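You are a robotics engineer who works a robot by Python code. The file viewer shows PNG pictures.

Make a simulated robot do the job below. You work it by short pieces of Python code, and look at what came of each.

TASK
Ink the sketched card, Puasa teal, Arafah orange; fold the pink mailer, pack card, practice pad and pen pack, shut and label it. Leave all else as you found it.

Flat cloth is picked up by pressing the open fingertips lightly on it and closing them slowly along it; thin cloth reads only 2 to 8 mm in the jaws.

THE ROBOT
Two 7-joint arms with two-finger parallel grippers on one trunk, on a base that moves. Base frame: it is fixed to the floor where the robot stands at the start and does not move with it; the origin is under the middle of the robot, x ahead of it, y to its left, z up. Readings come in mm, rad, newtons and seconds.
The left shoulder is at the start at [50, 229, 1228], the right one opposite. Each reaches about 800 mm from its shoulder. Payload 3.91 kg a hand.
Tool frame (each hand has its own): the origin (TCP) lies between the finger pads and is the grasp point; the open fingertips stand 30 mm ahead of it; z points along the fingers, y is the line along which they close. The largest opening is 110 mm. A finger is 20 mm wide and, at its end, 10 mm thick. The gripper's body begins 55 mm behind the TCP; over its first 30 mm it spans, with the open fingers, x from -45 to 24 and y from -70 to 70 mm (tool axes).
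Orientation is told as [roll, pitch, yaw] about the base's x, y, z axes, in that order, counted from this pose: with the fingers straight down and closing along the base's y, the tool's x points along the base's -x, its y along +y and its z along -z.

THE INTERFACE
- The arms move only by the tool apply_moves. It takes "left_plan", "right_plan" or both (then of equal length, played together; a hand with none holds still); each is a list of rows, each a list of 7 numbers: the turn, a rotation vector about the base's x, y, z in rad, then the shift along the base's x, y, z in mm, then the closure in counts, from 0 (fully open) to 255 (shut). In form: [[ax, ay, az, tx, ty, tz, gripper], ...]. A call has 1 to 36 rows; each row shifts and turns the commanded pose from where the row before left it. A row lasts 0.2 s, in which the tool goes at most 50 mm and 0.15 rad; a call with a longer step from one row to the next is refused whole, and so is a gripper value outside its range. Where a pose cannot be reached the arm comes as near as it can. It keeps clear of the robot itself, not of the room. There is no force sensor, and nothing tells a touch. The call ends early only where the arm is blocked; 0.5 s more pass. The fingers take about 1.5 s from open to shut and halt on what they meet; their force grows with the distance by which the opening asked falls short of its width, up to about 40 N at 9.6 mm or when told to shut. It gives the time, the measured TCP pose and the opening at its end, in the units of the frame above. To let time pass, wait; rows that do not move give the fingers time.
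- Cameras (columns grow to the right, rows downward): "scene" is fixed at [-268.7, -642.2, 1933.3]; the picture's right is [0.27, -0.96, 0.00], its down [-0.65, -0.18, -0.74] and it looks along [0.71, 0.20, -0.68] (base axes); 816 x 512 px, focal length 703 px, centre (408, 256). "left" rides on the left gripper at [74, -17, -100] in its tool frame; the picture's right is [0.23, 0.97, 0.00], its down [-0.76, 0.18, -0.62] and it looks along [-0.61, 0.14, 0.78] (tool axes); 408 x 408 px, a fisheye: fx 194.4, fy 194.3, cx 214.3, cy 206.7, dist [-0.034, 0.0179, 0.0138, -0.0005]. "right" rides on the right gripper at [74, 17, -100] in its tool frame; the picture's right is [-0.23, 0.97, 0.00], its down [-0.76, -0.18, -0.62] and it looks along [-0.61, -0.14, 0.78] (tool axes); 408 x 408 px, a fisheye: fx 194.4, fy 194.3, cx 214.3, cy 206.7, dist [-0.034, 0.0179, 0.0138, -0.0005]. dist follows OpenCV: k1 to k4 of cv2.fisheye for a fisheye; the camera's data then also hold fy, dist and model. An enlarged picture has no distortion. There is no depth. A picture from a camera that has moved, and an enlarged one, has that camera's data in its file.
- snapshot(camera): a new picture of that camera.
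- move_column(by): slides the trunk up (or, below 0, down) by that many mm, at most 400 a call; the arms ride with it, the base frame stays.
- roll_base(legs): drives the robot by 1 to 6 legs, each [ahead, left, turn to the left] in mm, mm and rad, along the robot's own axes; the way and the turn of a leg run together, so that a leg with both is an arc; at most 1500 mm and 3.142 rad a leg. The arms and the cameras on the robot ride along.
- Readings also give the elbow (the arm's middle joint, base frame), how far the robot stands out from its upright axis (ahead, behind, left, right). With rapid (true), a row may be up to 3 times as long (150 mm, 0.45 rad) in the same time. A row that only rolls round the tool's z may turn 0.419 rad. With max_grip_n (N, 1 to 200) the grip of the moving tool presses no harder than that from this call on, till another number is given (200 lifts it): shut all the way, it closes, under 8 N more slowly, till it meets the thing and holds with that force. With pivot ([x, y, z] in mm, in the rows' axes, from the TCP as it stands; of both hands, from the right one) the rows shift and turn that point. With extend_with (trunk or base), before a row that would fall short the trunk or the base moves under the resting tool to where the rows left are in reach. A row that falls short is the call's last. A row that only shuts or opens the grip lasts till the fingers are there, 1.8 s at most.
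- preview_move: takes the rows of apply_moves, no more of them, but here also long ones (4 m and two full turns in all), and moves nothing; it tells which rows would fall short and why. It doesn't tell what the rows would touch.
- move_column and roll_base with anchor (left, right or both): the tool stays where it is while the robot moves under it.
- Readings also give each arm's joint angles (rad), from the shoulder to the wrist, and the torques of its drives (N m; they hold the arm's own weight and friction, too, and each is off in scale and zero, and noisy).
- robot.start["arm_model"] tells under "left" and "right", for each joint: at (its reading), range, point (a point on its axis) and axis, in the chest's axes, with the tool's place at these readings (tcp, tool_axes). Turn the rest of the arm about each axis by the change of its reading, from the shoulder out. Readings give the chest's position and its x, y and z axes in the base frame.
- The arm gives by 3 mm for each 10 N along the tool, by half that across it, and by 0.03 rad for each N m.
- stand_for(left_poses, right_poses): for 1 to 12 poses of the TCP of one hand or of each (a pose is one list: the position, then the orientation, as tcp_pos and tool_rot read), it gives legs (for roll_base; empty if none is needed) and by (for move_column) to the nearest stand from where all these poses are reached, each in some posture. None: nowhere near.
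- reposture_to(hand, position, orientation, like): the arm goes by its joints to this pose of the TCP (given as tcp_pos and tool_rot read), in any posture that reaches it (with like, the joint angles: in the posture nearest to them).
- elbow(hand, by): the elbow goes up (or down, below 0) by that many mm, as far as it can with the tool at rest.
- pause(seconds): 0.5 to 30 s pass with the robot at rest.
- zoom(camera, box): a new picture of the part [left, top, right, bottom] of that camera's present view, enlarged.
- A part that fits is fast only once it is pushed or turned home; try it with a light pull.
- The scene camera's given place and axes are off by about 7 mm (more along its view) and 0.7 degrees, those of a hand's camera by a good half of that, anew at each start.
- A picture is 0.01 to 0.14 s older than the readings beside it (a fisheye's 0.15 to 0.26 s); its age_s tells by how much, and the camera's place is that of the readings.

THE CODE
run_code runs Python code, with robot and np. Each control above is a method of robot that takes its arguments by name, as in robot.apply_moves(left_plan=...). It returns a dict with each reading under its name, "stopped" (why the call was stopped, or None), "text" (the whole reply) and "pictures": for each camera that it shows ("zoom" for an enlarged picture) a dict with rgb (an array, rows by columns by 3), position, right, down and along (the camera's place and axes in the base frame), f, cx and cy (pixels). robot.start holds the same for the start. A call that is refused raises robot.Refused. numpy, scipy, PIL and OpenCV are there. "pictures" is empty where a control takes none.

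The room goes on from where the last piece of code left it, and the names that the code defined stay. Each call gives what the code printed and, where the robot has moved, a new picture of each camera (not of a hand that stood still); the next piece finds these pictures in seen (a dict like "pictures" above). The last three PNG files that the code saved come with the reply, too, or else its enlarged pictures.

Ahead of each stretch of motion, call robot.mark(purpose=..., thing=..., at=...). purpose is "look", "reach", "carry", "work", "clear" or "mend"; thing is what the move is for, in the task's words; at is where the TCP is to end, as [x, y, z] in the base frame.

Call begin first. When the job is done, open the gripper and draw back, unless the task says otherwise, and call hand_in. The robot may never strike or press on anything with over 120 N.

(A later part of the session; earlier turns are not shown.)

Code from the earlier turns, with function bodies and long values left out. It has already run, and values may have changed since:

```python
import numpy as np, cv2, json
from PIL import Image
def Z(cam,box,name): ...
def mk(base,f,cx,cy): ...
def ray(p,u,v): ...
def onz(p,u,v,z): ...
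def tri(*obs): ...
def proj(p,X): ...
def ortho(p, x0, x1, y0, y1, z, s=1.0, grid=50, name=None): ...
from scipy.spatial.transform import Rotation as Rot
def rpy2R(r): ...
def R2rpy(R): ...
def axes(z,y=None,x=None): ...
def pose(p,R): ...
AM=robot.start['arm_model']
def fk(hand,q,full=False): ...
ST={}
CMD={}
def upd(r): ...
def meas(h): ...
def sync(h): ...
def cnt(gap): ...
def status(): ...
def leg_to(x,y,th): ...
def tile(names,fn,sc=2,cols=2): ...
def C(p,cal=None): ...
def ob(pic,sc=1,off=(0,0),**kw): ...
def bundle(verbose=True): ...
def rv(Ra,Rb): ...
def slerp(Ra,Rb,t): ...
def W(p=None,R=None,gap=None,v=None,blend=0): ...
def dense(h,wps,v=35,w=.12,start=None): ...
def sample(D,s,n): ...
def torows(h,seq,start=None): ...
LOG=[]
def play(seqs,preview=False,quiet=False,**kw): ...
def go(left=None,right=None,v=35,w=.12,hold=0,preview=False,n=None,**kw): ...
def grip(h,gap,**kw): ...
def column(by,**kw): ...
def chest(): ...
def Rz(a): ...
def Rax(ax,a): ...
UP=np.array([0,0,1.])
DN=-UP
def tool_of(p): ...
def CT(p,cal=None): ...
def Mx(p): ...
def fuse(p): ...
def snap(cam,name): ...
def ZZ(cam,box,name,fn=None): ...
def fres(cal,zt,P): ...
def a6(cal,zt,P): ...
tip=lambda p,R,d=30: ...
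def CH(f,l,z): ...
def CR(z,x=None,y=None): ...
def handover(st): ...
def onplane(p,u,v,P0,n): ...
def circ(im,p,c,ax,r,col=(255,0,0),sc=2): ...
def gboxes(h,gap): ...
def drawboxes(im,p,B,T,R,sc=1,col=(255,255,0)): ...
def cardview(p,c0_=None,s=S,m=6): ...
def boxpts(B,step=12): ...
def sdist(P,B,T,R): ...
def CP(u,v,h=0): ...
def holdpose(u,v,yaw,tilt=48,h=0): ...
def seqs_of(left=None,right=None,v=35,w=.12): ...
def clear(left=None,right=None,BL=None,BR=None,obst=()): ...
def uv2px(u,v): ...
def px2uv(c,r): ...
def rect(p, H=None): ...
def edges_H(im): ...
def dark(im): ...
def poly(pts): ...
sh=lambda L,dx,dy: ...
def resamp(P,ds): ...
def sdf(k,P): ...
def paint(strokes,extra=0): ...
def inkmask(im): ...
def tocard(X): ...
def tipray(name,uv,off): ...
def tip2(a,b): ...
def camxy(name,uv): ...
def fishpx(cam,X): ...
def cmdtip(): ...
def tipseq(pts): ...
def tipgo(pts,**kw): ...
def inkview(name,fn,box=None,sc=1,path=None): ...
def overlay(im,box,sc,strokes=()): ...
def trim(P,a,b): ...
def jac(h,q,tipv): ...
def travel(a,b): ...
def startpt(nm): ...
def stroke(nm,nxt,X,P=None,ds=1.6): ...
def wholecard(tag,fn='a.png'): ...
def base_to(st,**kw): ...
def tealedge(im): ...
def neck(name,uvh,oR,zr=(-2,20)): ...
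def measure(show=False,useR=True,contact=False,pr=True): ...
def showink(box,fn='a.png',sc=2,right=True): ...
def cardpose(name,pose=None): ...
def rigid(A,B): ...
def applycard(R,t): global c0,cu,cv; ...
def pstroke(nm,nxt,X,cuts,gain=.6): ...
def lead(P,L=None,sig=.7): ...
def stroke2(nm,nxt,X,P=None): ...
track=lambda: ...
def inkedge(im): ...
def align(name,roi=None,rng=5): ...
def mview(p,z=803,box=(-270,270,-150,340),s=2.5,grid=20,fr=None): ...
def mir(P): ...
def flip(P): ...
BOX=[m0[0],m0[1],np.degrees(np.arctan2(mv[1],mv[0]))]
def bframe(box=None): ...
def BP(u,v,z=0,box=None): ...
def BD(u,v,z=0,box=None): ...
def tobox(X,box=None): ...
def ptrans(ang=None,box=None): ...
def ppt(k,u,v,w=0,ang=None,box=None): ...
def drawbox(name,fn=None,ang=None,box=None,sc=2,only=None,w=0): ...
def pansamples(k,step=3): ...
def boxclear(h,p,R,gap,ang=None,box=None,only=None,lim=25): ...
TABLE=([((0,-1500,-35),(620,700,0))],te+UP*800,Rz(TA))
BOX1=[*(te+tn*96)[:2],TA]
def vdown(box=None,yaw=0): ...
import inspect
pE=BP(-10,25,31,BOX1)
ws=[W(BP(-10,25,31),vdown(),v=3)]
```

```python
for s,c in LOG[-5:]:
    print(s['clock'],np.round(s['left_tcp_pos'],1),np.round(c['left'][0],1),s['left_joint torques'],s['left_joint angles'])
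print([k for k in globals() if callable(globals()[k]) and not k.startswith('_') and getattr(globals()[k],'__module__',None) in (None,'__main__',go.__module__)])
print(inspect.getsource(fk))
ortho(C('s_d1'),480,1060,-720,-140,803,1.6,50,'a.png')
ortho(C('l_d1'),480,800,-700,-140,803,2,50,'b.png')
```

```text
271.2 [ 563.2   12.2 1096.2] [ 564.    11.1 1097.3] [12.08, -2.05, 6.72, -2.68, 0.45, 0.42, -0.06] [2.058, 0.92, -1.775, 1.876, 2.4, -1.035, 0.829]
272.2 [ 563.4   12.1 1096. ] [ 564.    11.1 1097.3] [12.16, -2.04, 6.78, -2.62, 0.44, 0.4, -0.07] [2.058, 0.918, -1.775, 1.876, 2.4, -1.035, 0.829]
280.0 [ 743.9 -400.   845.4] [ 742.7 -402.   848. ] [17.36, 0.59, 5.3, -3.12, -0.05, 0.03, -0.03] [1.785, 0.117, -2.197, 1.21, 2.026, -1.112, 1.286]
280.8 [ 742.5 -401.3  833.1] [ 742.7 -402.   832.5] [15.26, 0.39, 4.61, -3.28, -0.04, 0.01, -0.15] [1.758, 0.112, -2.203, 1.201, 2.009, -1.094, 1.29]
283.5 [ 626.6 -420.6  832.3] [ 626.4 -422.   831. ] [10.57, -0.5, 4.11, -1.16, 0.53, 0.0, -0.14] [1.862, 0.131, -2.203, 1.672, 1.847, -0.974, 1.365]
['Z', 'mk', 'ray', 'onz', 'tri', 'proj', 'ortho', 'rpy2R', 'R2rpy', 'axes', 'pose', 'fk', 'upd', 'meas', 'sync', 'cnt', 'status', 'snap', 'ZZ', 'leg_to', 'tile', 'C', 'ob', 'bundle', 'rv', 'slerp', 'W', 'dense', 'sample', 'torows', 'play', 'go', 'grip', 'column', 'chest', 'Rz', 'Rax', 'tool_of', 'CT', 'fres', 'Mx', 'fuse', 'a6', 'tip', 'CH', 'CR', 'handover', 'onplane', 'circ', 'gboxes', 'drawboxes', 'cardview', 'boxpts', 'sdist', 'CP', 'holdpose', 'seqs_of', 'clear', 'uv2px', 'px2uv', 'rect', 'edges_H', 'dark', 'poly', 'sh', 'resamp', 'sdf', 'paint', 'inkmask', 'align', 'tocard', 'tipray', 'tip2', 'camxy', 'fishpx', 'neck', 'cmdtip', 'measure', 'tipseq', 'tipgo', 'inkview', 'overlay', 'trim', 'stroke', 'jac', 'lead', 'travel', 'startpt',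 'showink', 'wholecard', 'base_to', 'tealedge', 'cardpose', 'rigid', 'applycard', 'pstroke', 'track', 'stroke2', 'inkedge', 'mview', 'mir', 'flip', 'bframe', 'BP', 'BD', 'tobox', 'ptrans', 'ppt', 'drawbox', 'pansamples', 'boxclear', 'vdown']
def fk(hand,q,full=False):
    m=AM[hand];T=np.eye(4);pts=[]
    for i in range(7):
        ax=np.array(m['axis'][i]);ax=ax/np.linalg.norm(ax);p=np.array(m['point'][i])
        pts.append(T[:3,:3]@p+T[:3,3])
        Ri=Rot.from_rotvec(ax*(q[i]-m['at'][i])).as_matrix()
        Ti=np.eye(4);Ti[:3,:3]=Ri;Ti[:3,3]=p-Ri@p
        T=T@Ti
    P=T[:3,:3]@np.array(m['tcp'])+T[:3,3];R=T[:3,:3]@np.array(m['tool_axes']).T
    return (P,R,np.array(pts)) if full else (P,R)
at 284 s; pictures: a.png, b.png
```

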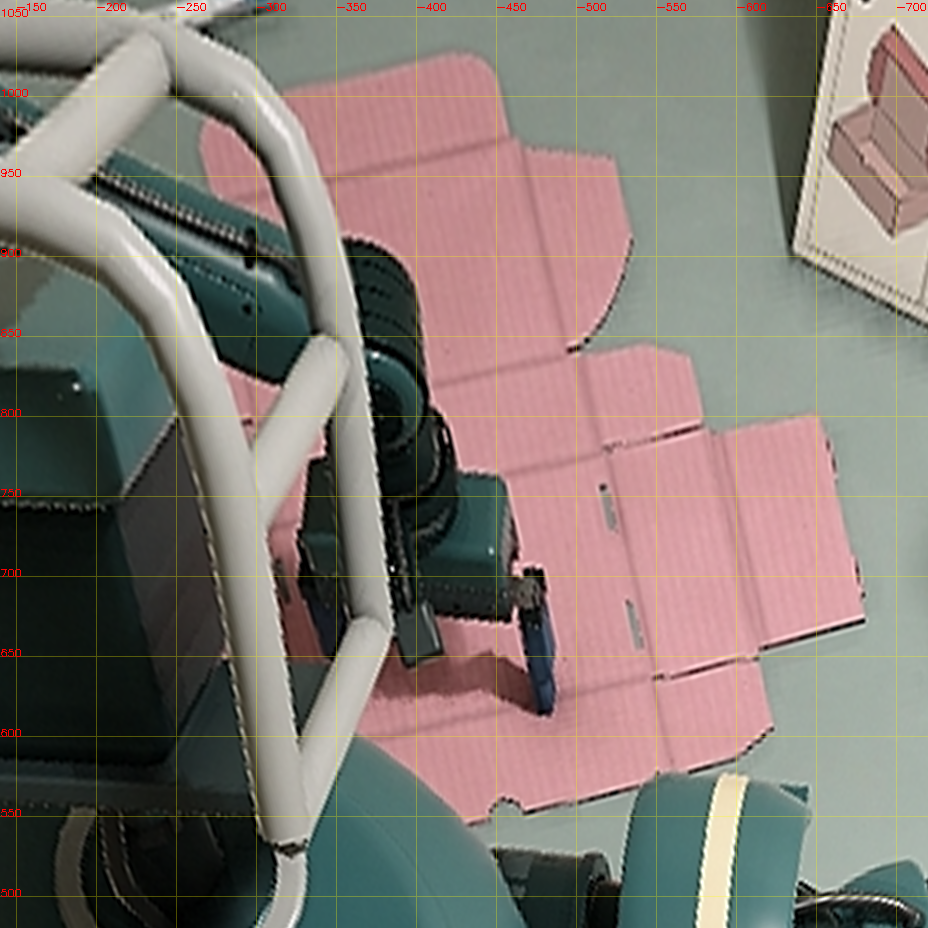

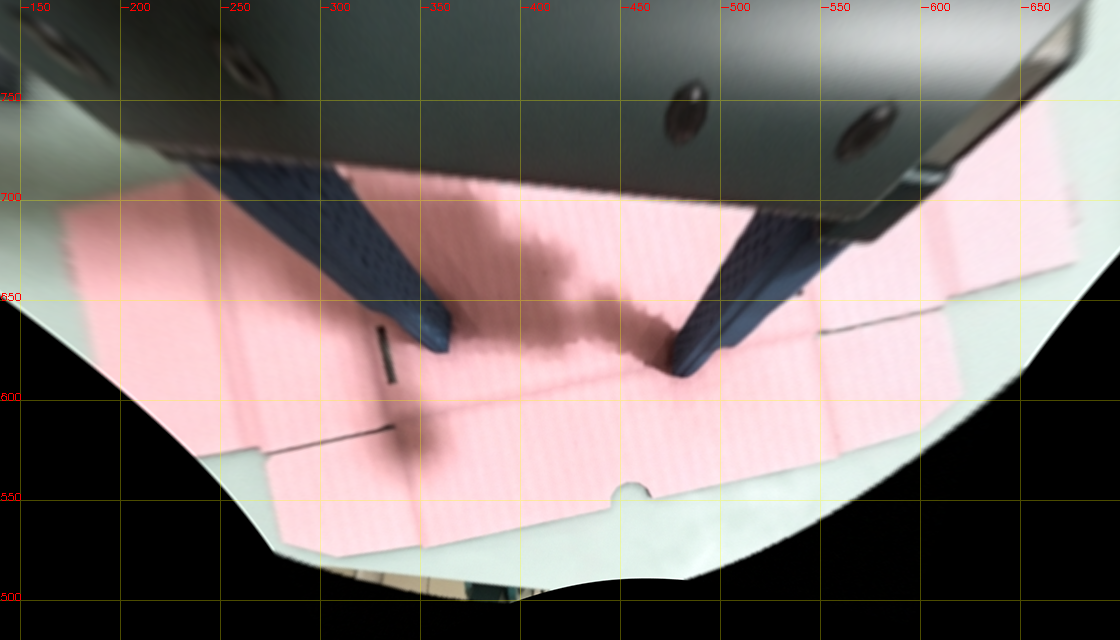

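```python
def chain(hand,q):
    m=AM[hand];T=np.eye(4);pts=[];axs=[];Ts=[]
    for i in range(7):
        ax=np.array(m['axis'][i],float);ax/=np.linalg.norm(ax);p=np.array(m['point'][i],float)
        pts.append(T[:3,:3]@p+T[:3,3]);axs.append(T[:3,:3]@ax)
        Ri=Rot.from_rotvec(ax*(q[i]-m['at'][i])).as_matrix();Ti=np.eye(4);Ti[:3,:3]=Ri;Ti[:3,3]=p-Ri@p;T=T@Ti;Ts.append(T.copy())
    return np.array(pts)/1000,np.array(axs),Ts,(T[:3,:3]@np.array(m['tcp'])+T[:3,3])/1000
def greg(hand,q):
    P,A,Ts,_=chain(hand,q);Y=np.zeros((7,28));g=np.array([0,0,9.81])
    for j in range(7):
        for i in range(j+1):
            Y[i,4*j]=np.cross(A[i],P[j]-P[i])@g
            for k in range(3): Y[i,4*j+1+k]=np.cross(A[i],Ts[j][:3,k])@g
    return Y
GM={}
from scipy.optimize import least_squares
for h in('left','right'):
    D=[];last=None
    for s,c in LOG:
        q=np.array(s[h+'_joint angles']);t=np.array(s[h+'_joint torques'])
        if last is not None and np.abs(q-last).max()<.01: continue
        last=q
        if s[h+'_tcp_pos'][2]<838 and h=='left': continue
        D.append((greg(h,q),t))
    Y=np.array([d[0] for d in D]);Tq=np.array([d[1] for d in D]);sg=np.array([.6,.6,.4,.4,.12,.12,.1])
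    def res(x): return np.r_[((((Y@x[:28])*(1+x[28:35])+x[35:42])-Tq)/sg).ravel(),x[:28]/3,x[28:35]/.04,x[35:42]/sg]
    o=least_squares(res,np.zeros(42),loss='soft_l1');x=o.x;GM[h]=x
    e=((Y@x[:28])*(1+x[28:35])+x[35:42])-Tq
    print(h,len(D),'rms',np.round(np.sqrt((e**2).mean(0)),2),'med',np.round(np.median(abs(e),0),2),np.round(x[28:],2))
def force(h,s=None,at=30,show=True):
    s=s or ST;q=np.array(s[h+'_joint angles']);x=GM[h];dt=(np.array(s[h+'_joint torques'])-x[35:42])/(1+x[28:35])-greg(h,q)@x[:28]
    P,A,Ts,p=chain(h,q);R=Ts[-1][:3,:3]@np.array(AM[h]['tool_axes']).T;p=p+R[:,2]*at/1000
    J=np.cross(A,p-P);sg=np.array([.6,.6,.4,.4,.15,.15,.15])
    F=-np.linalg.lstsq(J/sg[:,None],dt/sg,rcond=None)[0];F=np.array(s['chest axes']).T@F
    if show: print(h,'force on hand (box u,v,z)',np.round(bframe()[1].T@F,1),'dtau',np.round(dt,2))
    return F
for s,c in LOG[-6:]: force('left',s)
for s,c in LOG[-6:]: force('right',s)
```

```text
left 71 rms [0.73 0.66 0.54 0.43 0.12 0.24 0.04] med [0.39 0.33 0.21 0.19 0.06 0.08 0.03] [-0.01  0.   -0.    0.01  0.   -0.   -0.    0.03  0.03  0.22 -0.33 -0.02  0.04 -0.07]
right 22 rms [0.61 0.65 1.41 0.45 0.37 0.61 0.05] med [0.29 0.21 0.71 0.23 0.1  0.15 0.03] [ 0.01 -0.05  0.02  0.    0.    0.   -0.   -0.13 -0.03 -0.07  0.15  0.02 -0.05  0.04]
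left force on hand (box u,v,z) [-0.6 -0.3  0.7] dtau [-0.24 -0.44 -0.19 -0.04 -0.02  0.01 -0.03]
left force on hand (box u,v,z) [-0.7 -0.3  0.8] dtau [-0.41 -0.39 -0.18  0.06 -0.01  0.01 -0.01]
left force on hand (box u,v,z) [-0.7 -0.2  0.7] dtau [-0.33 -0.39 -0.12  0.12 -0.02 -0.01 -0.02]
left force on hand (box u,v,z) [-0.4 -0.1 -1. ] dtau [ 0.52 -0.15  0.41 -0.12 -0.03  0.08  0.04]
left force on hand (box u,v,z) [-0.5 -0.4  2.5] dtau [-1.57 -0.27 -0.24 -0.39 -0.02  0.06 -0.08]
left force on hand (box u,v,z) [-0.3  2.5  6.8] dtau [-3.76 -1.62 -1.04  0.74  0.56  0.05 -0.07]
right force on hand (box u,v,z) [ 0.3  0.1 -2.6] dtau [ 0.28  0.13  0.69  0.    0.03 -0.05 -0.02]
right force on hand (box u,v,z) [ 0.4  0.2 -3.1] dtau [ 0.06 -0.1   0.82  0.18 -0.02 -0.12 -0.01]
right force on hand (box u,v,z) [ 0.8  0.6 -1.3] dtau [-0.8   0.08  0.24  0.26  0.07 -0.2  -0.01]
right force on hand (box u,v,z) [ 0.2  0.5 -0.8] dtau [ 0.    0.05  0.28  0.08  0.01 -0.12 -0.03]
right force on hand (box u,v,z) [ 0.3  0.1 -0.9] dtau [ 0.2  -0.16  0.31  0.24  0.01 -0.05 -0.02]
right force on hand (box u,v,z) [ 0.1  0.3 -1.6] dtau [ 0.66  0.07  0.39  0.12  0.   -0.08 -0.01]
at 284 s; pictures: none, as the robot has not moved
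```

```python
BOX[:]=[681.3,-427.8,12.4]
def bmix(f,a=None,b=None):
    a=a or BOX;b=b or BOX1;return [a[i]+(b[i]-a[i])*f for i in range(3)]
robot.mark(purpose='mend',thing='pink mailer',at=list(map(float,BP(-10,25,33))))
p=CMD['left'][0]
r=go(left=[W(p+UP*10,None,v=10,blend=3),W(BP(-10,25,41),vdown(),v=30,blend=3),W(BP(-10,25,28),vdown(),v=6)],w=.1)
force('left')
snap('left','l_d2')
robot.mark(purpose='work',thing='pink mailer',at=list(map(float,BP(-10,25,33,BOX1))))
r=go(left=[W(BP(-10,25,28,bmix(f)),vdown(bmix(f))) for f in(1/6,1/3)],v=8,w=.03)
force('left')
snap('left','l_d3')
Image.fromarray(np.hstack([drawbox('l_d2',w=1.5),drawbox('l_d3',box=bmix(1/3),w=1.5)])).save('a.png')
```

```text
t=285.1 stop=None base=[207.1, -392.1, -0.101] chest_z=1106
 l p=[ 702.8 -412.8  831.7] rpy=[0.001, -0.004, 0.216] gap=109.6  err=[-0.8 -0.1  3.7] rerr=[ 0.002 -0.004 -0.   ] q=[ 1.8   0.12 -2.21  1.37  1.96 -1.04  1.39] elbow=[ 585. -175. 1167.]
 r p=[ 617.3 -867.   888.2] rpy=[0.005, 0.0, 1.458] gap=23.6  err=[-4.1 -0.2  1.6] rerr=[ 0.001  0.005 -0.004] q=[ 1.44  1.23 -1.49  1.58  1.53 -1.53 -1.22] elbow=[ 324. -920. 1093.]
left force on hand (box u,v,z) [-2.1 -1.   8.8] dtau [-4.27 -0.06 -1.2  -0.06 -0.01  0.44  0.01]
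t=286.6 stop=None base=[207.1, -392.1, -0.101] chest_z=1106
 l p=[ 680.8 -415.4  833.1] rpy=[0.002, -0.003, 0.117] gap=109.8  err=[2.7 0.2 5.1] rerr=[ 0.002 -0.003  0.006] q=[ 1.82  0.13 -2.2   1.47  1.92 -1.03  1.37] elbow=[ 584. -174. 1172.]
 r p=[ 618.8 -867.1  887.5] rpy=[0.006, 0.0, 1.46] gap=23.6  err=[-2.6 -0.3  0.9] rerr=[ 0.001  0.006 -0.002] q=[ 1.44  1.23 -1.49  1.58  1.53 -1.53 -1.22] elbow=[ 324. -920. 1093.]
left force on hand (box u,v,z) [-1.2  2.7  9.9] dtau [-5.02 -1.04 -1.61  2.14  0.53  0.24 -0.09]
at 287 s; pictures: scene, left, a.png
```

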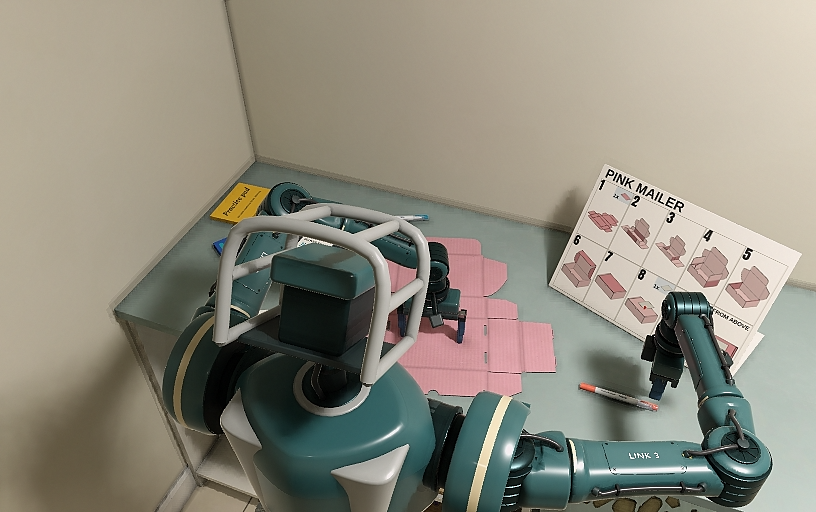

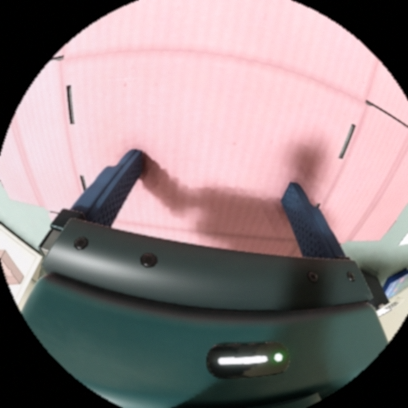

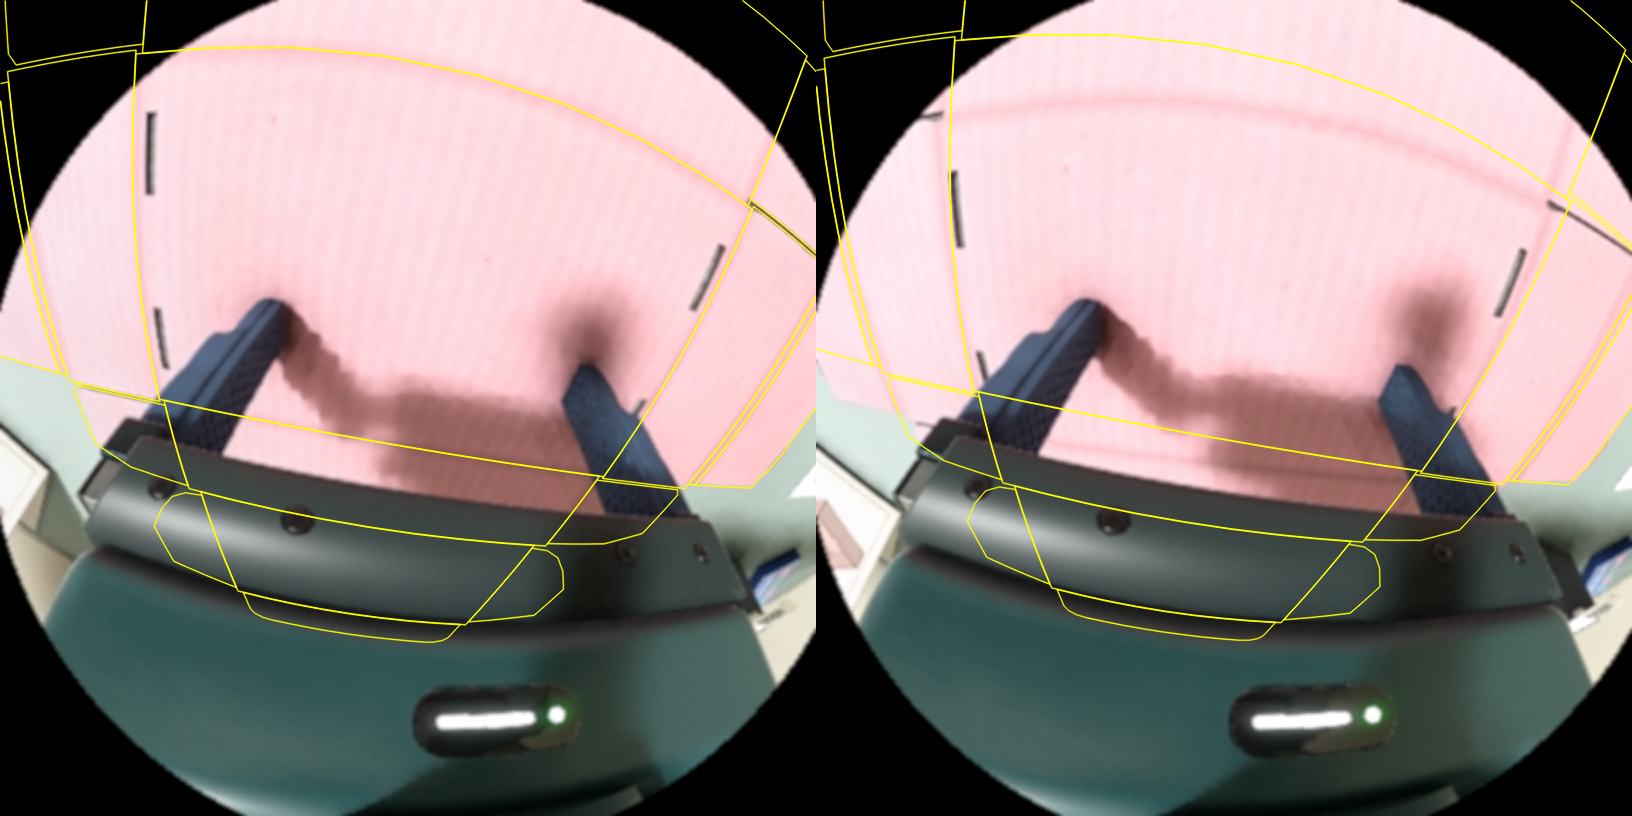

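```python
from scipy.optimize import minimize
from scipy.ndimage import map_coordinates,gaussian_filter
def fitbox(name,b0=None,rng=(20,20,8),feat=None):
    p=C(name);im=p['rgb'].astype(float);g=im[...,0]-im[...,1]*.5
    F=feat or [[(s*104.4,t*25),(s*104.4,t*51)] for s in(1,-1) for t in(1,-1)]+[[(s*110,t*73.5),(s*170,t*73.5)] for s in(1,-1) for t in(1,-1)]
    P=np.vstack([np.array(a)+(np.array(b)-np.array(a))*np.linspace(0,1,12)[:,None] for a,b in F]);P=np.c_[P,np.full(len(P),2.5)]
    pink=gaussian_filter(((im[...,0]-im[...,1])>12).astype(float),3)>.62
    out=np.array(b0 or BOX,float)
    for sig in(1.6,.7):
        D=(gaussian_filter(g,5)-gaussian_filter(g,sig))*pink
        def sc(b):
            o,A=bframe(b);uv=proj(p,P@A.T+o);return -np.clip(map_coordinates(D,[uv[:,1]-.5,uv[:,0]-.5],order=1),-5,40).mean()
        if sig>1:
            G=[out+[a,b,c] for a in np.arange(-rng[0],rng[0]+.1,2) for b in np.arange(-rng[1],rng[1]+.1,2) for c in np.arange(-rng[2],rng[2]+.1,1)];out=min(G,key=sc)
        o=minimize(sc,out,method='Nelder-Mead',options=dict(initial_simplex=out+np.vstack([np.zeros(3),np.diag([1,1,.5])])));out=o.x
    print('box',np.round(out,1),'score',round(-o.fun,1));return list(map(float,out))
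fitbox('l_d2');b=fitbox('l_d3')
snap('scene','s_d3');fitbox('s_d3',b,(6,6,3))
BOX[:]=b
drawbox('l_d3','a.png',w=1.5);drawbox('s_d3','b.png',w=1.5)
print(tobox(meas('left')[0]),ST['stands out'],ST['trunk travel left (down, up)'])
for h in CMD: print(h,np.round(np.array(AM[h]['range']),2).tolist())
```

```text
box [ 681.7 -427.6   12.7] score 21.1
box [ 671.  -427.9   11.5] score 17.0
box [ 673.6 -427.7   11.2] score 19.1
[-10.3415  12.0634  33.1   ] [522.0, 295.0, 322.0, 572.0] [-328.0, 175.0]
left [[-1.15, 2.97], [-0.4, 2.57], [-2.57, 2.57], [0.03, 2.51], [-2.86, 2.86], [-2.01, 2.01], [-3.0, 3.0]]
right [[-1.15, 2.97], [-0.4, 2.57], [-2.57, 2.57], [0.03, 2.51], [-2.86, 2.86], [-2.01, 2.01], [-3.0, 3.0]]
at 287 s; pictures: a.png, b.png
```

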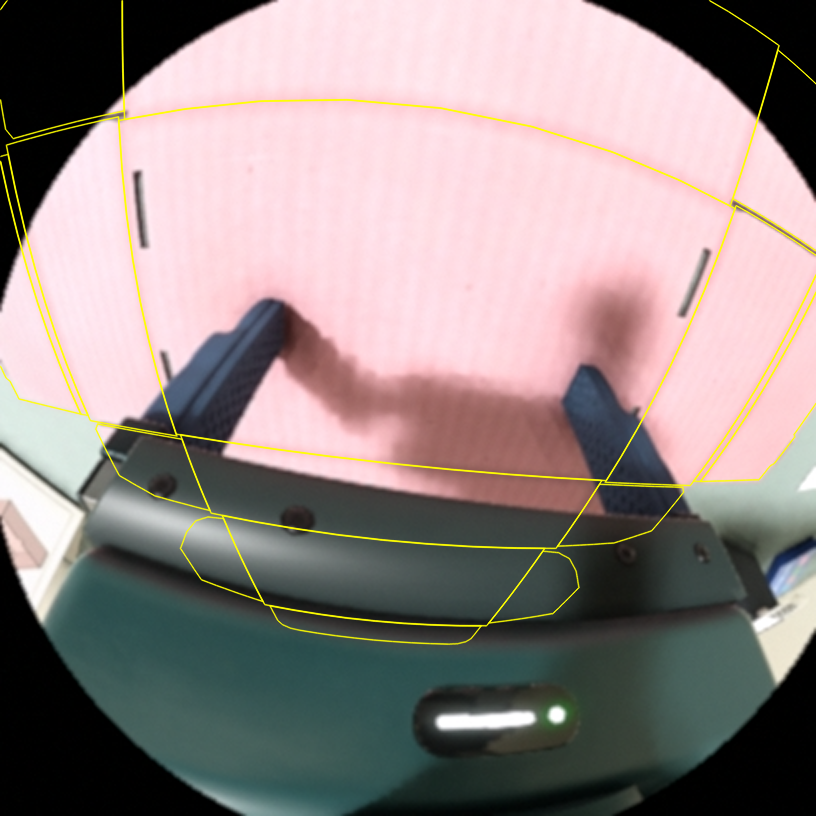

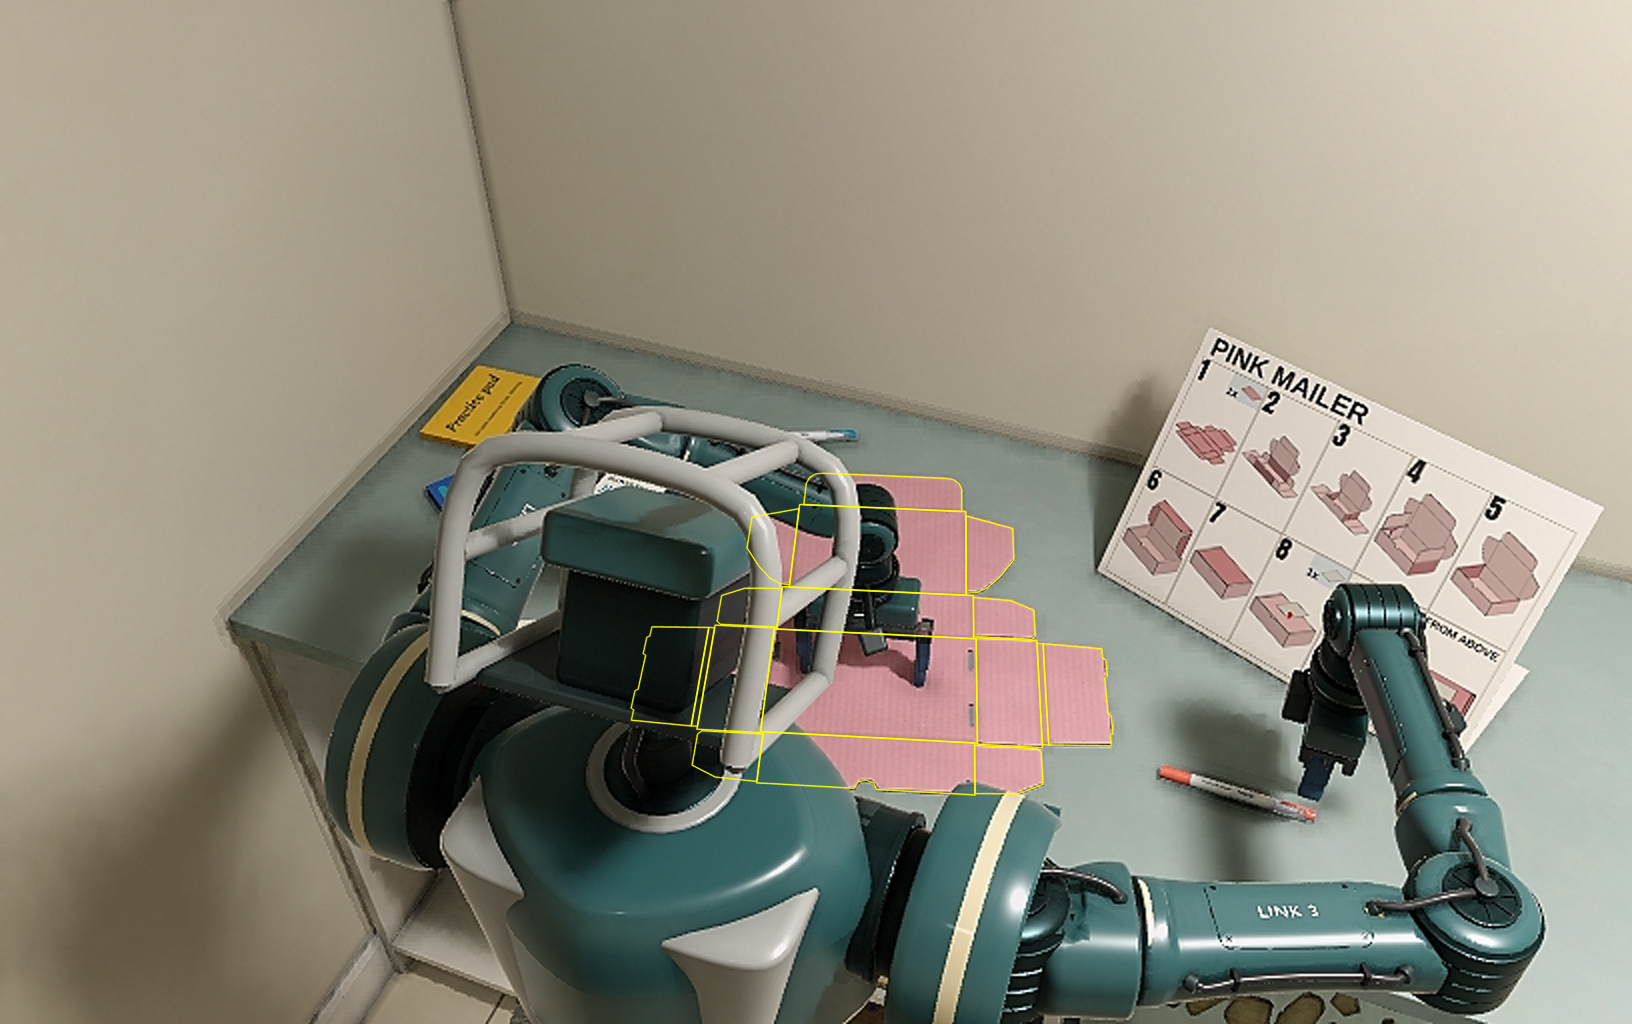

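```python
def vy(a): return axes(DN,x=Rz(a)@np.array([-1.,0,0]))   # vertical hand, yaw a deg in base
def inbox(h):
    o,A=bframe();return A.T@(CMD[h][0]-o),A.T@CMD[h][1]
def outbox(pr,b=None):
    o,A=bframe(b);return o+A@pr[0],A@pr[1]
LH=inbox('left');print(LH[0])
YA=30
def pushpt(b,extra=0,z=29.3):
    ph=np.radians(YA-b[2]);off=10*(abs(np.cos(ph))+abs(np.sin(ph)));return BP(208,67.7+off+extra,z,b)
wR=[W(CMD['right'][0]+[40,55,12],None,None,blend=25),W(pushpt(BOX,14,55),vy(YA),0,blend=10),W(pushpt(BOX,10,36),vy(YA),0,v=12)]
go(right=wR,preview=True,v=45,w=.14)
GL=gboxes('left',110);GR=gboxes('right',0)
clear(None,wR,BL=GL,BR=GR)
sv=[x.copy() if hasattr(x,'copy') else x for x in CMD['right']]
print(pushpt(BOX),pushpt(BOX1))
r=robot.preview_move(right_plan=torows('right',[(pushpt(BOX,14,55),vy(YA),255),(pushpt(BOX),vy(YA),255),(pushpt(bmix(.5)),vy(YA),255),(pushpt(BOX1),vy(YA),255)]),left_plan=torows('left',[(*outbox(LH,bmix(f)),0) for f in(0,0,.5,1)]));print(r['text'])
```

```text
[-10.6483   9.3819  28.    ]
11 rows; every row is in reach
[[328 299 264 230 200 173 148 123 107 100  97  96]
 [ -2  -2  -2  -2  -2  -2  -2  -2  -2  -2  -2  -2]
 [ 60  65  65  60  54  48  43  37  32  26  12   6]
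 [202 202 202 202 202 202 202 202 202 202 202 202]]
[ 791.1816 -615.7825  829.3   ] [ 661.3133 -644.4798  829.3   ]
every row is in reach
at 287 s; pictures: scene
```

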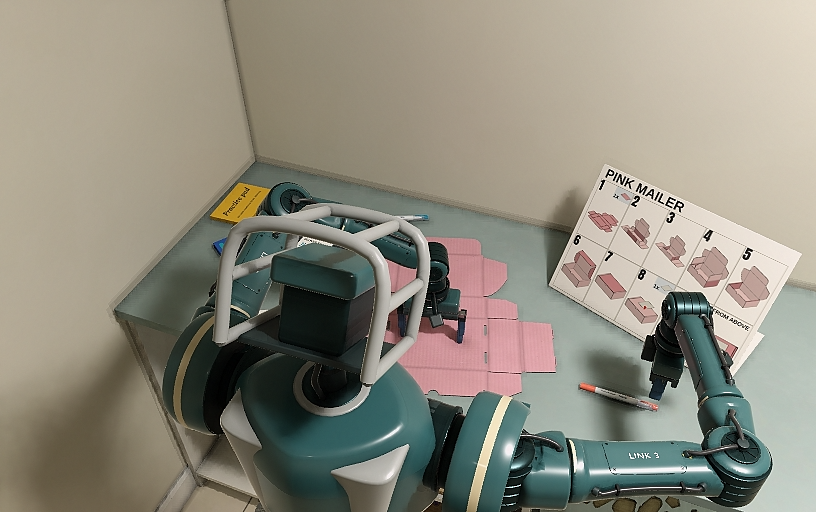

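```python
robot.mark(purpose='reach',thing='pink mailer',at=list(map(float,pushpt(BOX))))
r=go(right=wR+[W(pushpt(BOX,6),vy(YA),0,v=5)],v=45,w=.14)
force('right');snap('right','r_p0')
robot.mark(purpose='work',thing='pink mailer',at=list(map(float,pushpt(BOX1))))
fs=np.linspace(0,.6,9)
r=play({'right':[(pushpt(bmix(f)),vy(YA),255) for f in fs],'left':[(*outbox(LH,bmix(f)),0) for f in fs]})
force('left');force('right')
snap('left','l_d4');snap('right','r_p1')
b=fitbox('l_d4',bmix(.6));print(bmix(.6))
Image.fromarray(np.hstack([drawbox('l_d4',box=b,w=1.5),drawbox('r_p1',box=b,w=1.5)])).save('a.png')
```

```text
t=289.2 stop=None base=[207.2, -392.1, -0.101] chest_z=1110
 l p=[ 680.4 -415.5  833. ] rpy=[0.002, -0.003, 0.117] gap=109.8  err=[2.3 0.1 5. ] rerr=[ 0.002 -0.003  0.006] q=[ 1.82  0.13 -2.2   1.47  1.92 -1.02  1.38] elbow=[ 581. -172. 1174.]
 r p=[ 794.7 -615.   830.5] rpy=[0.008, 0.0, 0.522] gap=0.4  err=[-2.4 -0.4  1.2] rerr=[ 0.007  0.004 -0.002] q=[ 1.38  0.31 -1.49  0.87  1.43 -1.47 -0.06] elbow=[ 521. -731. 1054.]
right force on hand (box u,v,z) [-0.3 -0.1  0.5] dtau [ 0.59  0.32 -1.16  0.43 -0.04  0.05  0.01]
t=291.9 stop=None base=[207.1, -392.1, -0.101] chest_z=1107
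 l p=[ 638.8 -417.6  832.9] rpy=[0.0, -0.008, -0.071] gap=109.9  err=[0.9 0.4 4.9] rerr=[-0.001 -0.008 -0.003] q=[ 1.87  0.13 -2.22  1.64  1.88 -0.97  1.34] elbow=[ 580. -173. 1186.]
 r p=[ 711.2 -635.2  830.2] rpy=[0.008, 0.001, 0.522] gap=0.4  err=[-3.2 -0.1  0.9] rerr=[ 0.006  0.005 -0.002] q=[ 1.36  0.63 -1.53  1.42  1.42 -1.47  0.18] elbow=[ 471. -816. 1053.]
left force on hand (box u,v,z) [0.1 2.9 9.4] dtau [-4.84 -1.45 -1.86  1.62  0.61 -0.04  0.1 ]
right force on hand (box u,v,z) [ 0.3 -2.1  0.8] dtau [ 0.29 -0.65  0.19 -0.21 -0.18  0.42 -0.07]
box [ 631.2 -428.8   -0.6] score 15.7
[np.float64(628.7345565190695), np.float64(-428.8449527528794), 1.2016675303317594]
at 292 s; pictures: scene, right, left, a.png
```

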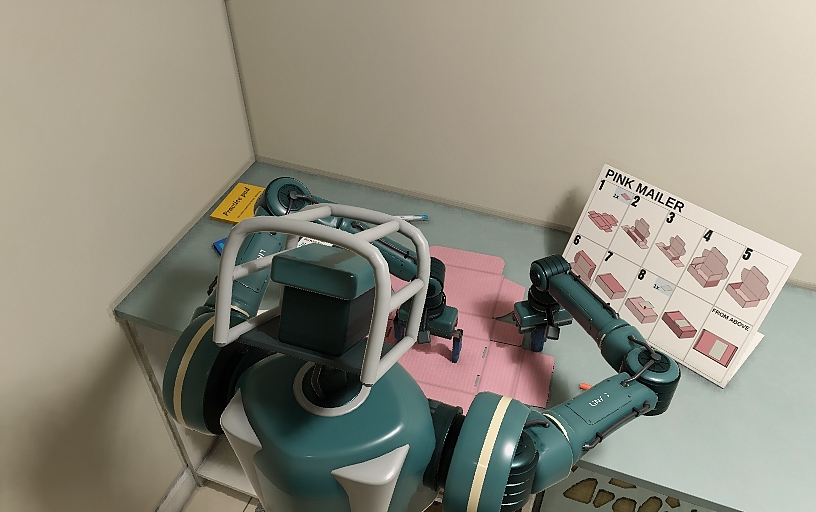

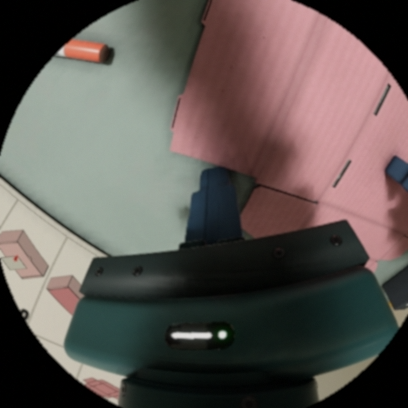

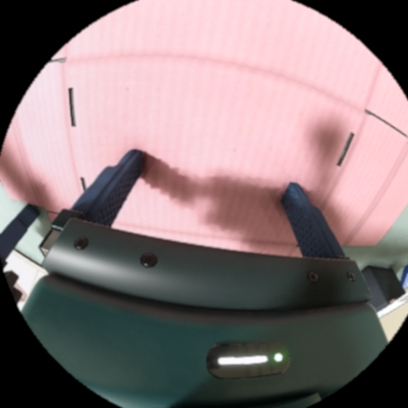

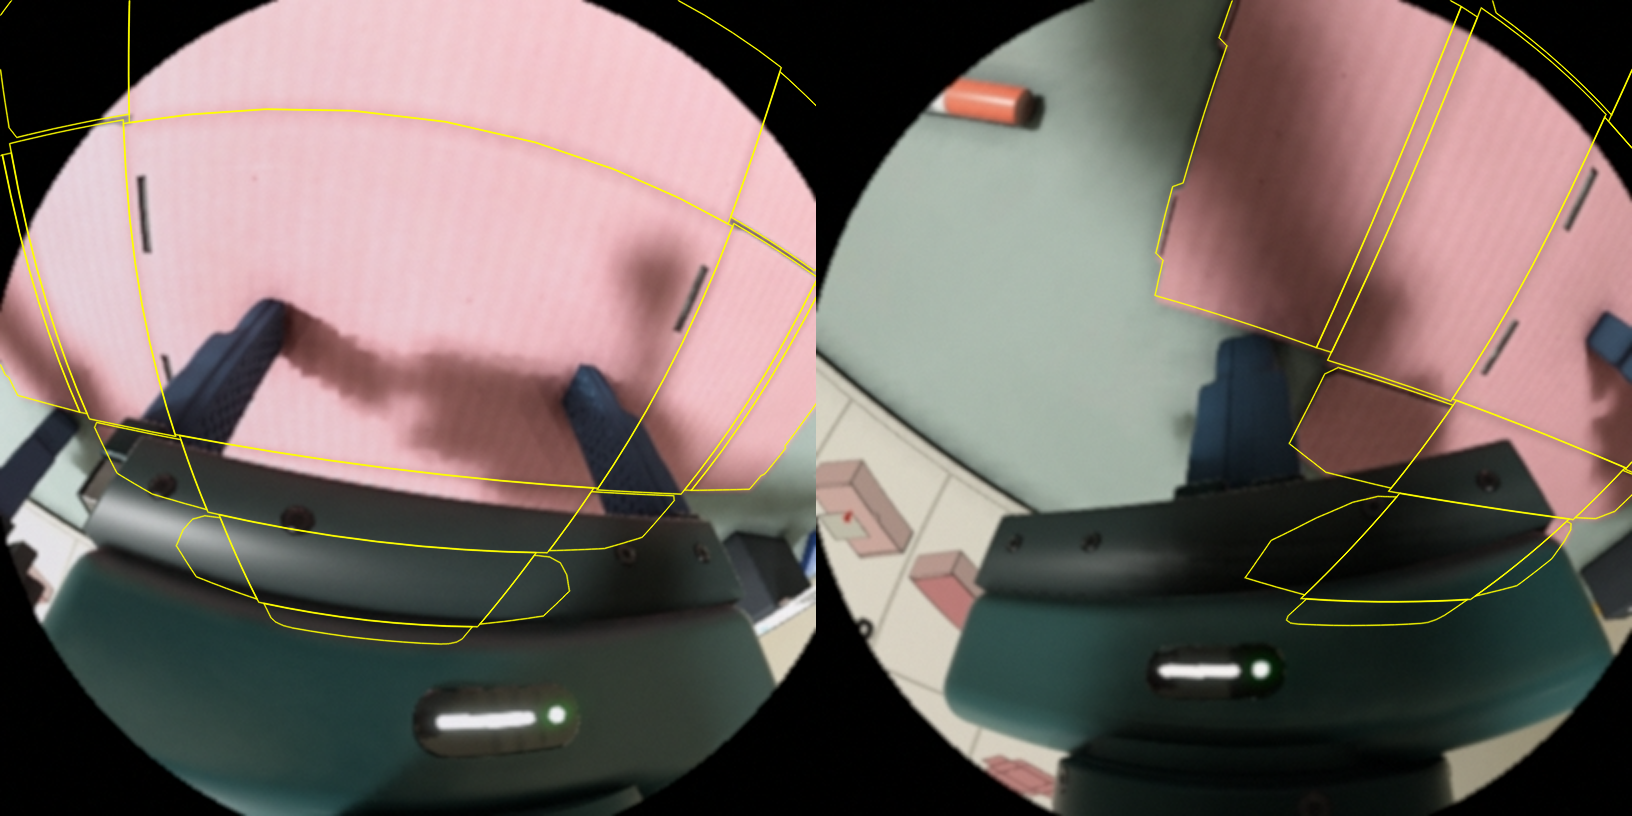

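```python
fs=np.linspace(.6,1,7)[1:]
r=play({'right':[(pushpt(bmix(f),(f-.6)/.4*6),vy(YA),255) for f in fs],'left':[(*outbox(LH,bmix(.6+(f-.6)*1.12)),0) for f in fs]})
force('left');force('right')
snap('left','l_d5');snap('right','r_p2');snap('scene','s_d5')
b=fitbox('l_d5',BOX1);fitbox('r_p2',b,(4,4,2));BOX[:]=b
print(tobox(meas('left')[0]),np.degrees(ST['left_tool_rot'][2])-BOX[2])
for u in(-108,45,108):
    p=BP(u,-135.7);print(u,'overhang',(546.5+.099*p[1]-p[0])*.995)
Image.fromarray(np.hstack([drawbox('l_d5',w=1.5),drawbox('r_p2',w=1.5)])).save('a.png')
```

```text
t=293.7 stop=None base=[207.1, -392.1, -0.101] chest_z=1107
 l p=[ 609.6 -419.9  832.1] rpy=[0.0, -0.006, -0.2] gap=109.9  err=[1.9 0.1 4.1] rerr=[-0.001 -0.006  0.002] q=[ 1.88  0.13 -2.2   1.74  1.83 -0.96  1.33] elbow=[ 578. -173. 1192.]
 r p=[ 664.4 -645.7  830.3] rpy=[0.008, 0.0, 0.522] gap=0.4  err=[-2.9 -0.6  1. ] rerr=[ 0.007  0.004 -0.002] q=[ 1.34  0.76 -1.52  1.66  1.4  -1.47  0.27] elbow=[ 445. -845. 1052.]
left force on hand (box u,v,z) [-0.4  2.8 12.8] dtau [-5.52 -2.05 -2.64  1.7   0.56  0.13 -0.08]
right force on hand (box u,v,z) [ 0.1  1.5 -2.3] dtau [ 0.66  0.06  0.31  0.16  0.24 -0.25 -0.01]
box [ 606.2 -429.7   -6.5] score 15.7
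box [ 607.2 -427.8   -6. ] score 13.9
[-10.1536   2.2478  32.1   ] -4.926454919995385
-108 overhang 32.26551921290961
45 overhang 34.61192715920479
108 overhang 35.578095137091125
at 294 s; pictures: scene, right, left, a.png
```

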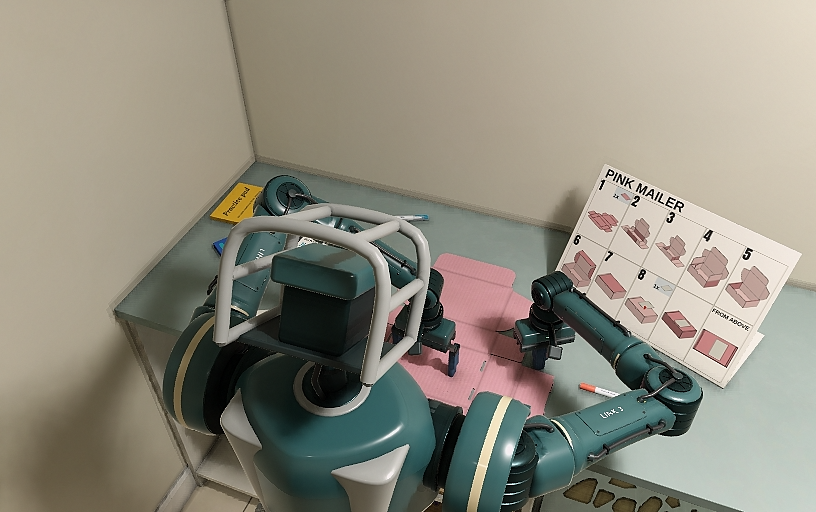

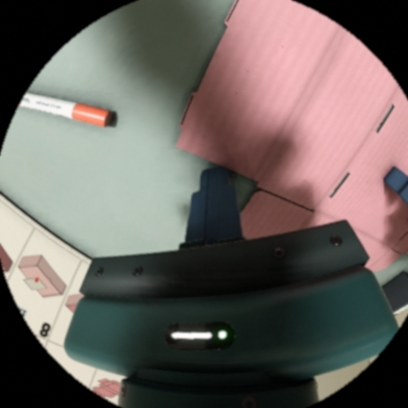

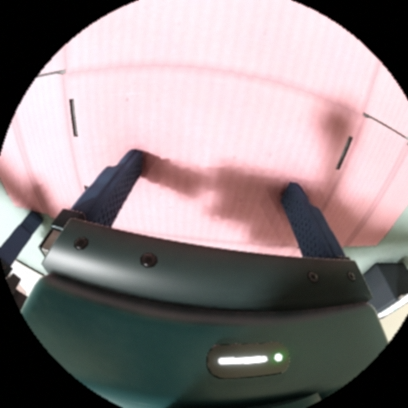

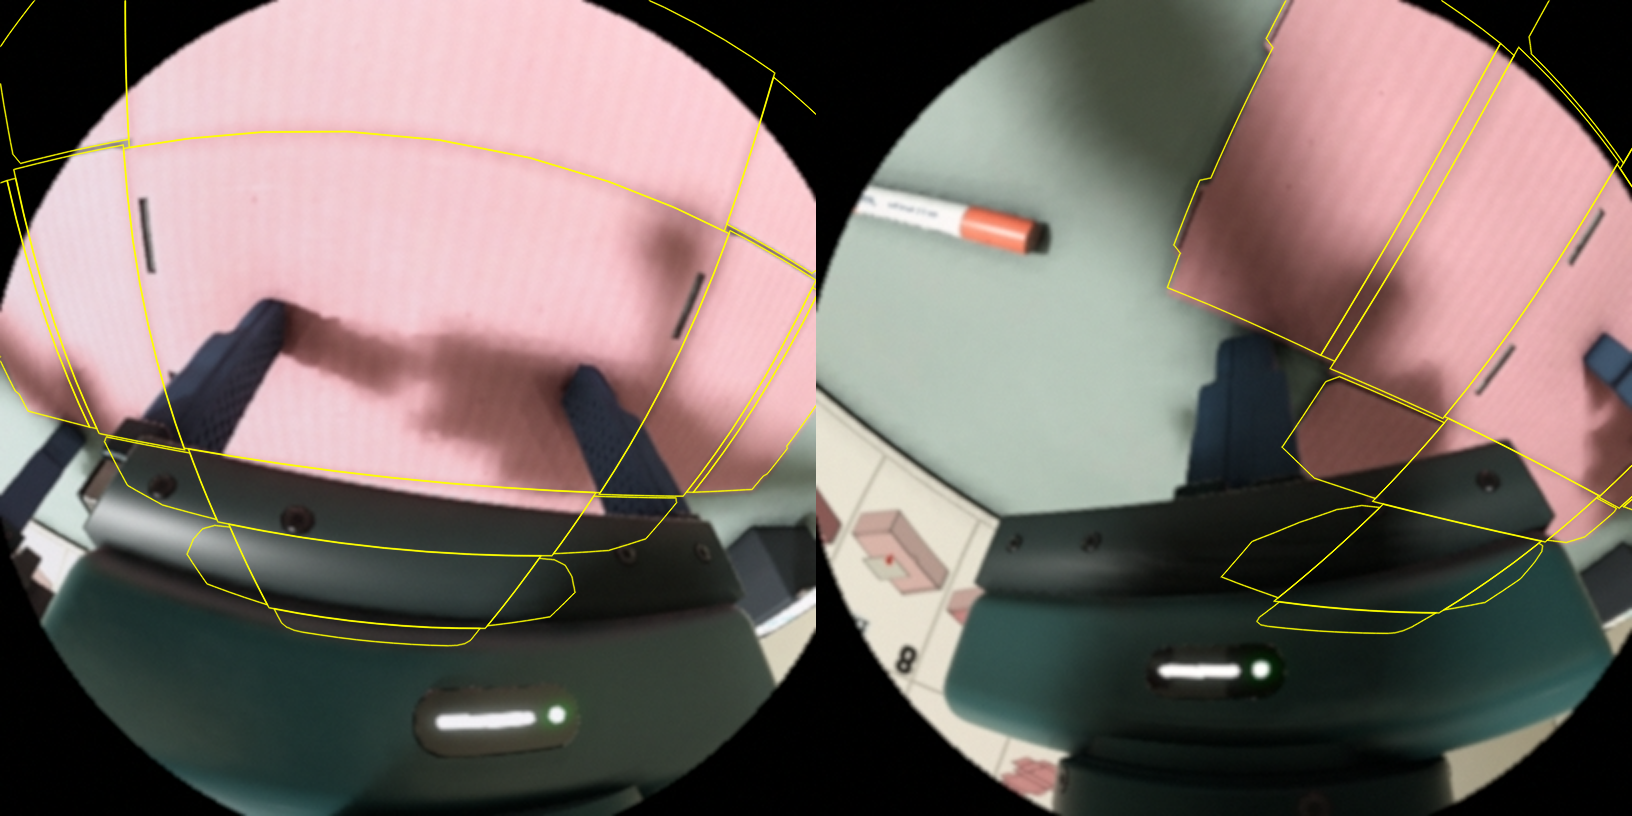

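```python
BOX[:]=[606.5,-429.1,-6.3]
def dirR(yaw,dip,cam='below',box=None):
    # fingers point toward +v turned by yaw (deg, to the left), dip deg below horizontal
    y,d=np.radians([yaw,dip]);z=BD(-np.sin(y)*np.cos(d),np.cos(y)*np.cos(d),-np.sin(d),box);h=BD(-np.sin(y),np.cos(y),0,box)
    return axes(z,x=(-h-UP)*(1 if cam=='below' else -1))
def corner(R,n,g=0):
    # fingertip corner (tool frame -> world offset from TCP) farthest along n
    Cs=np.array([[x,y,30] for x in(10,-10) for y in(g/2+10,-g/2-10)])@R.T;return Cs[np.argmax(Cs@n)]
RS=dirR(38,42)
cq=corner(RS,BD(0,1,1));print(bframe()[1].T@cq)
def scoop(th,u=55,r=47):
    t=np.radians(th);return BP(u,-71.5-r*np.cos(t)-1.5*np.sin(t),1.5+r*np.sin(t)-1.5*np.cos(t))-cq
p0=CMD['right'][0]
wA=[W(p0+BD(0,6,30),None,v=20,blend=12),W(BP(170,-100,95),slerp(CMD['right'][1],RS,.6),blend=30),W(scoop(0,75,85)+UP*0,RS,blend=15),W(scoop(-32,55,62),RS,v=25,blend=6),W(scoop(-25),RS,v=15,blend=3)]
wB=[W(scoop(t),RS,v=15) for t in range(-10,111,10)]
go(right=wA+wB,preview=True,v=45)
clear(None,wA+wB,BL=GL,BR=GR)
s=seqs_of(None,wA)['right']
print([min(list(boxclear('right',p,R,0).values())+[99]) for p,R,_ in s])
print([round(sdist(boxpts(GR,6)@R.T+p,*TABLE).min()) for p,R,_ in seqs_of(None,wA+wB)['right']])
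for t in(60,90,110,130): print(t,boxclear('right',scoop(t),RS,0,{'front':t}),boxclear('left',*CMD['left'][:2],110,{'front':t}),round(sdist(boxpts(GR,6)@RS.T+scoop(t),GL,*CMD['left'][:2]).min()))
```

```text
[ -9.9652  28.9976 -12.6425]
20 rows; right hand would fall short: row 6, 7, 8, 9 (row 6: joint 4 at its end (1 is at the shoulder); short by 27.0 mm and 0.07 rad; the last pose is in reach with the trunk moved by 50.0 mm; with extend_with the robot looks for a place from which the rows are in reach)
[[ 88  86  72  73  77  84 102 101 101 109 119 125 113 102  91  89  86  81  74  63  54  43  37]
 [ -2  -2  -2  -2  -2  -2  -2  -2  -2  -2  -2  -2  -2  -2  -2  -2  -2  -2  -2  -2  -2  -2  -2]
 [  9  29  35  41  47  53  59  55  38  20   2 -17 -34 -44 -32 -18  -4   9  21  29  33  33  31]
 [230 230 230 230 230 230 230 230 230 230 230 230 230 230 230 230 230 230 230 230 230 230 230]]
[7.3, 99, 99, 99, 99, 99, 99, 99, 99, 12.8, 11.5, 14.9, 10.3, 0.7, -4.4]
[9, 29, 35, 41, 47, 53, 59, 55, 40, 37, 41, 50, 36, 20, 13, 17, 19, 23, 25, 29, 33, 33, 31]
60 {'front': 1.2} {'base': -4.5} 67
90 {'front': 1.0} {'base': -4.5} 50
110 {'front': 0.8} {'base': -4.5} 37
130 {'base': 20.6, 'front': -0.3} {'base': -4.5, 'front': 12.8} 26
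at 294 s; pictures: scene
```

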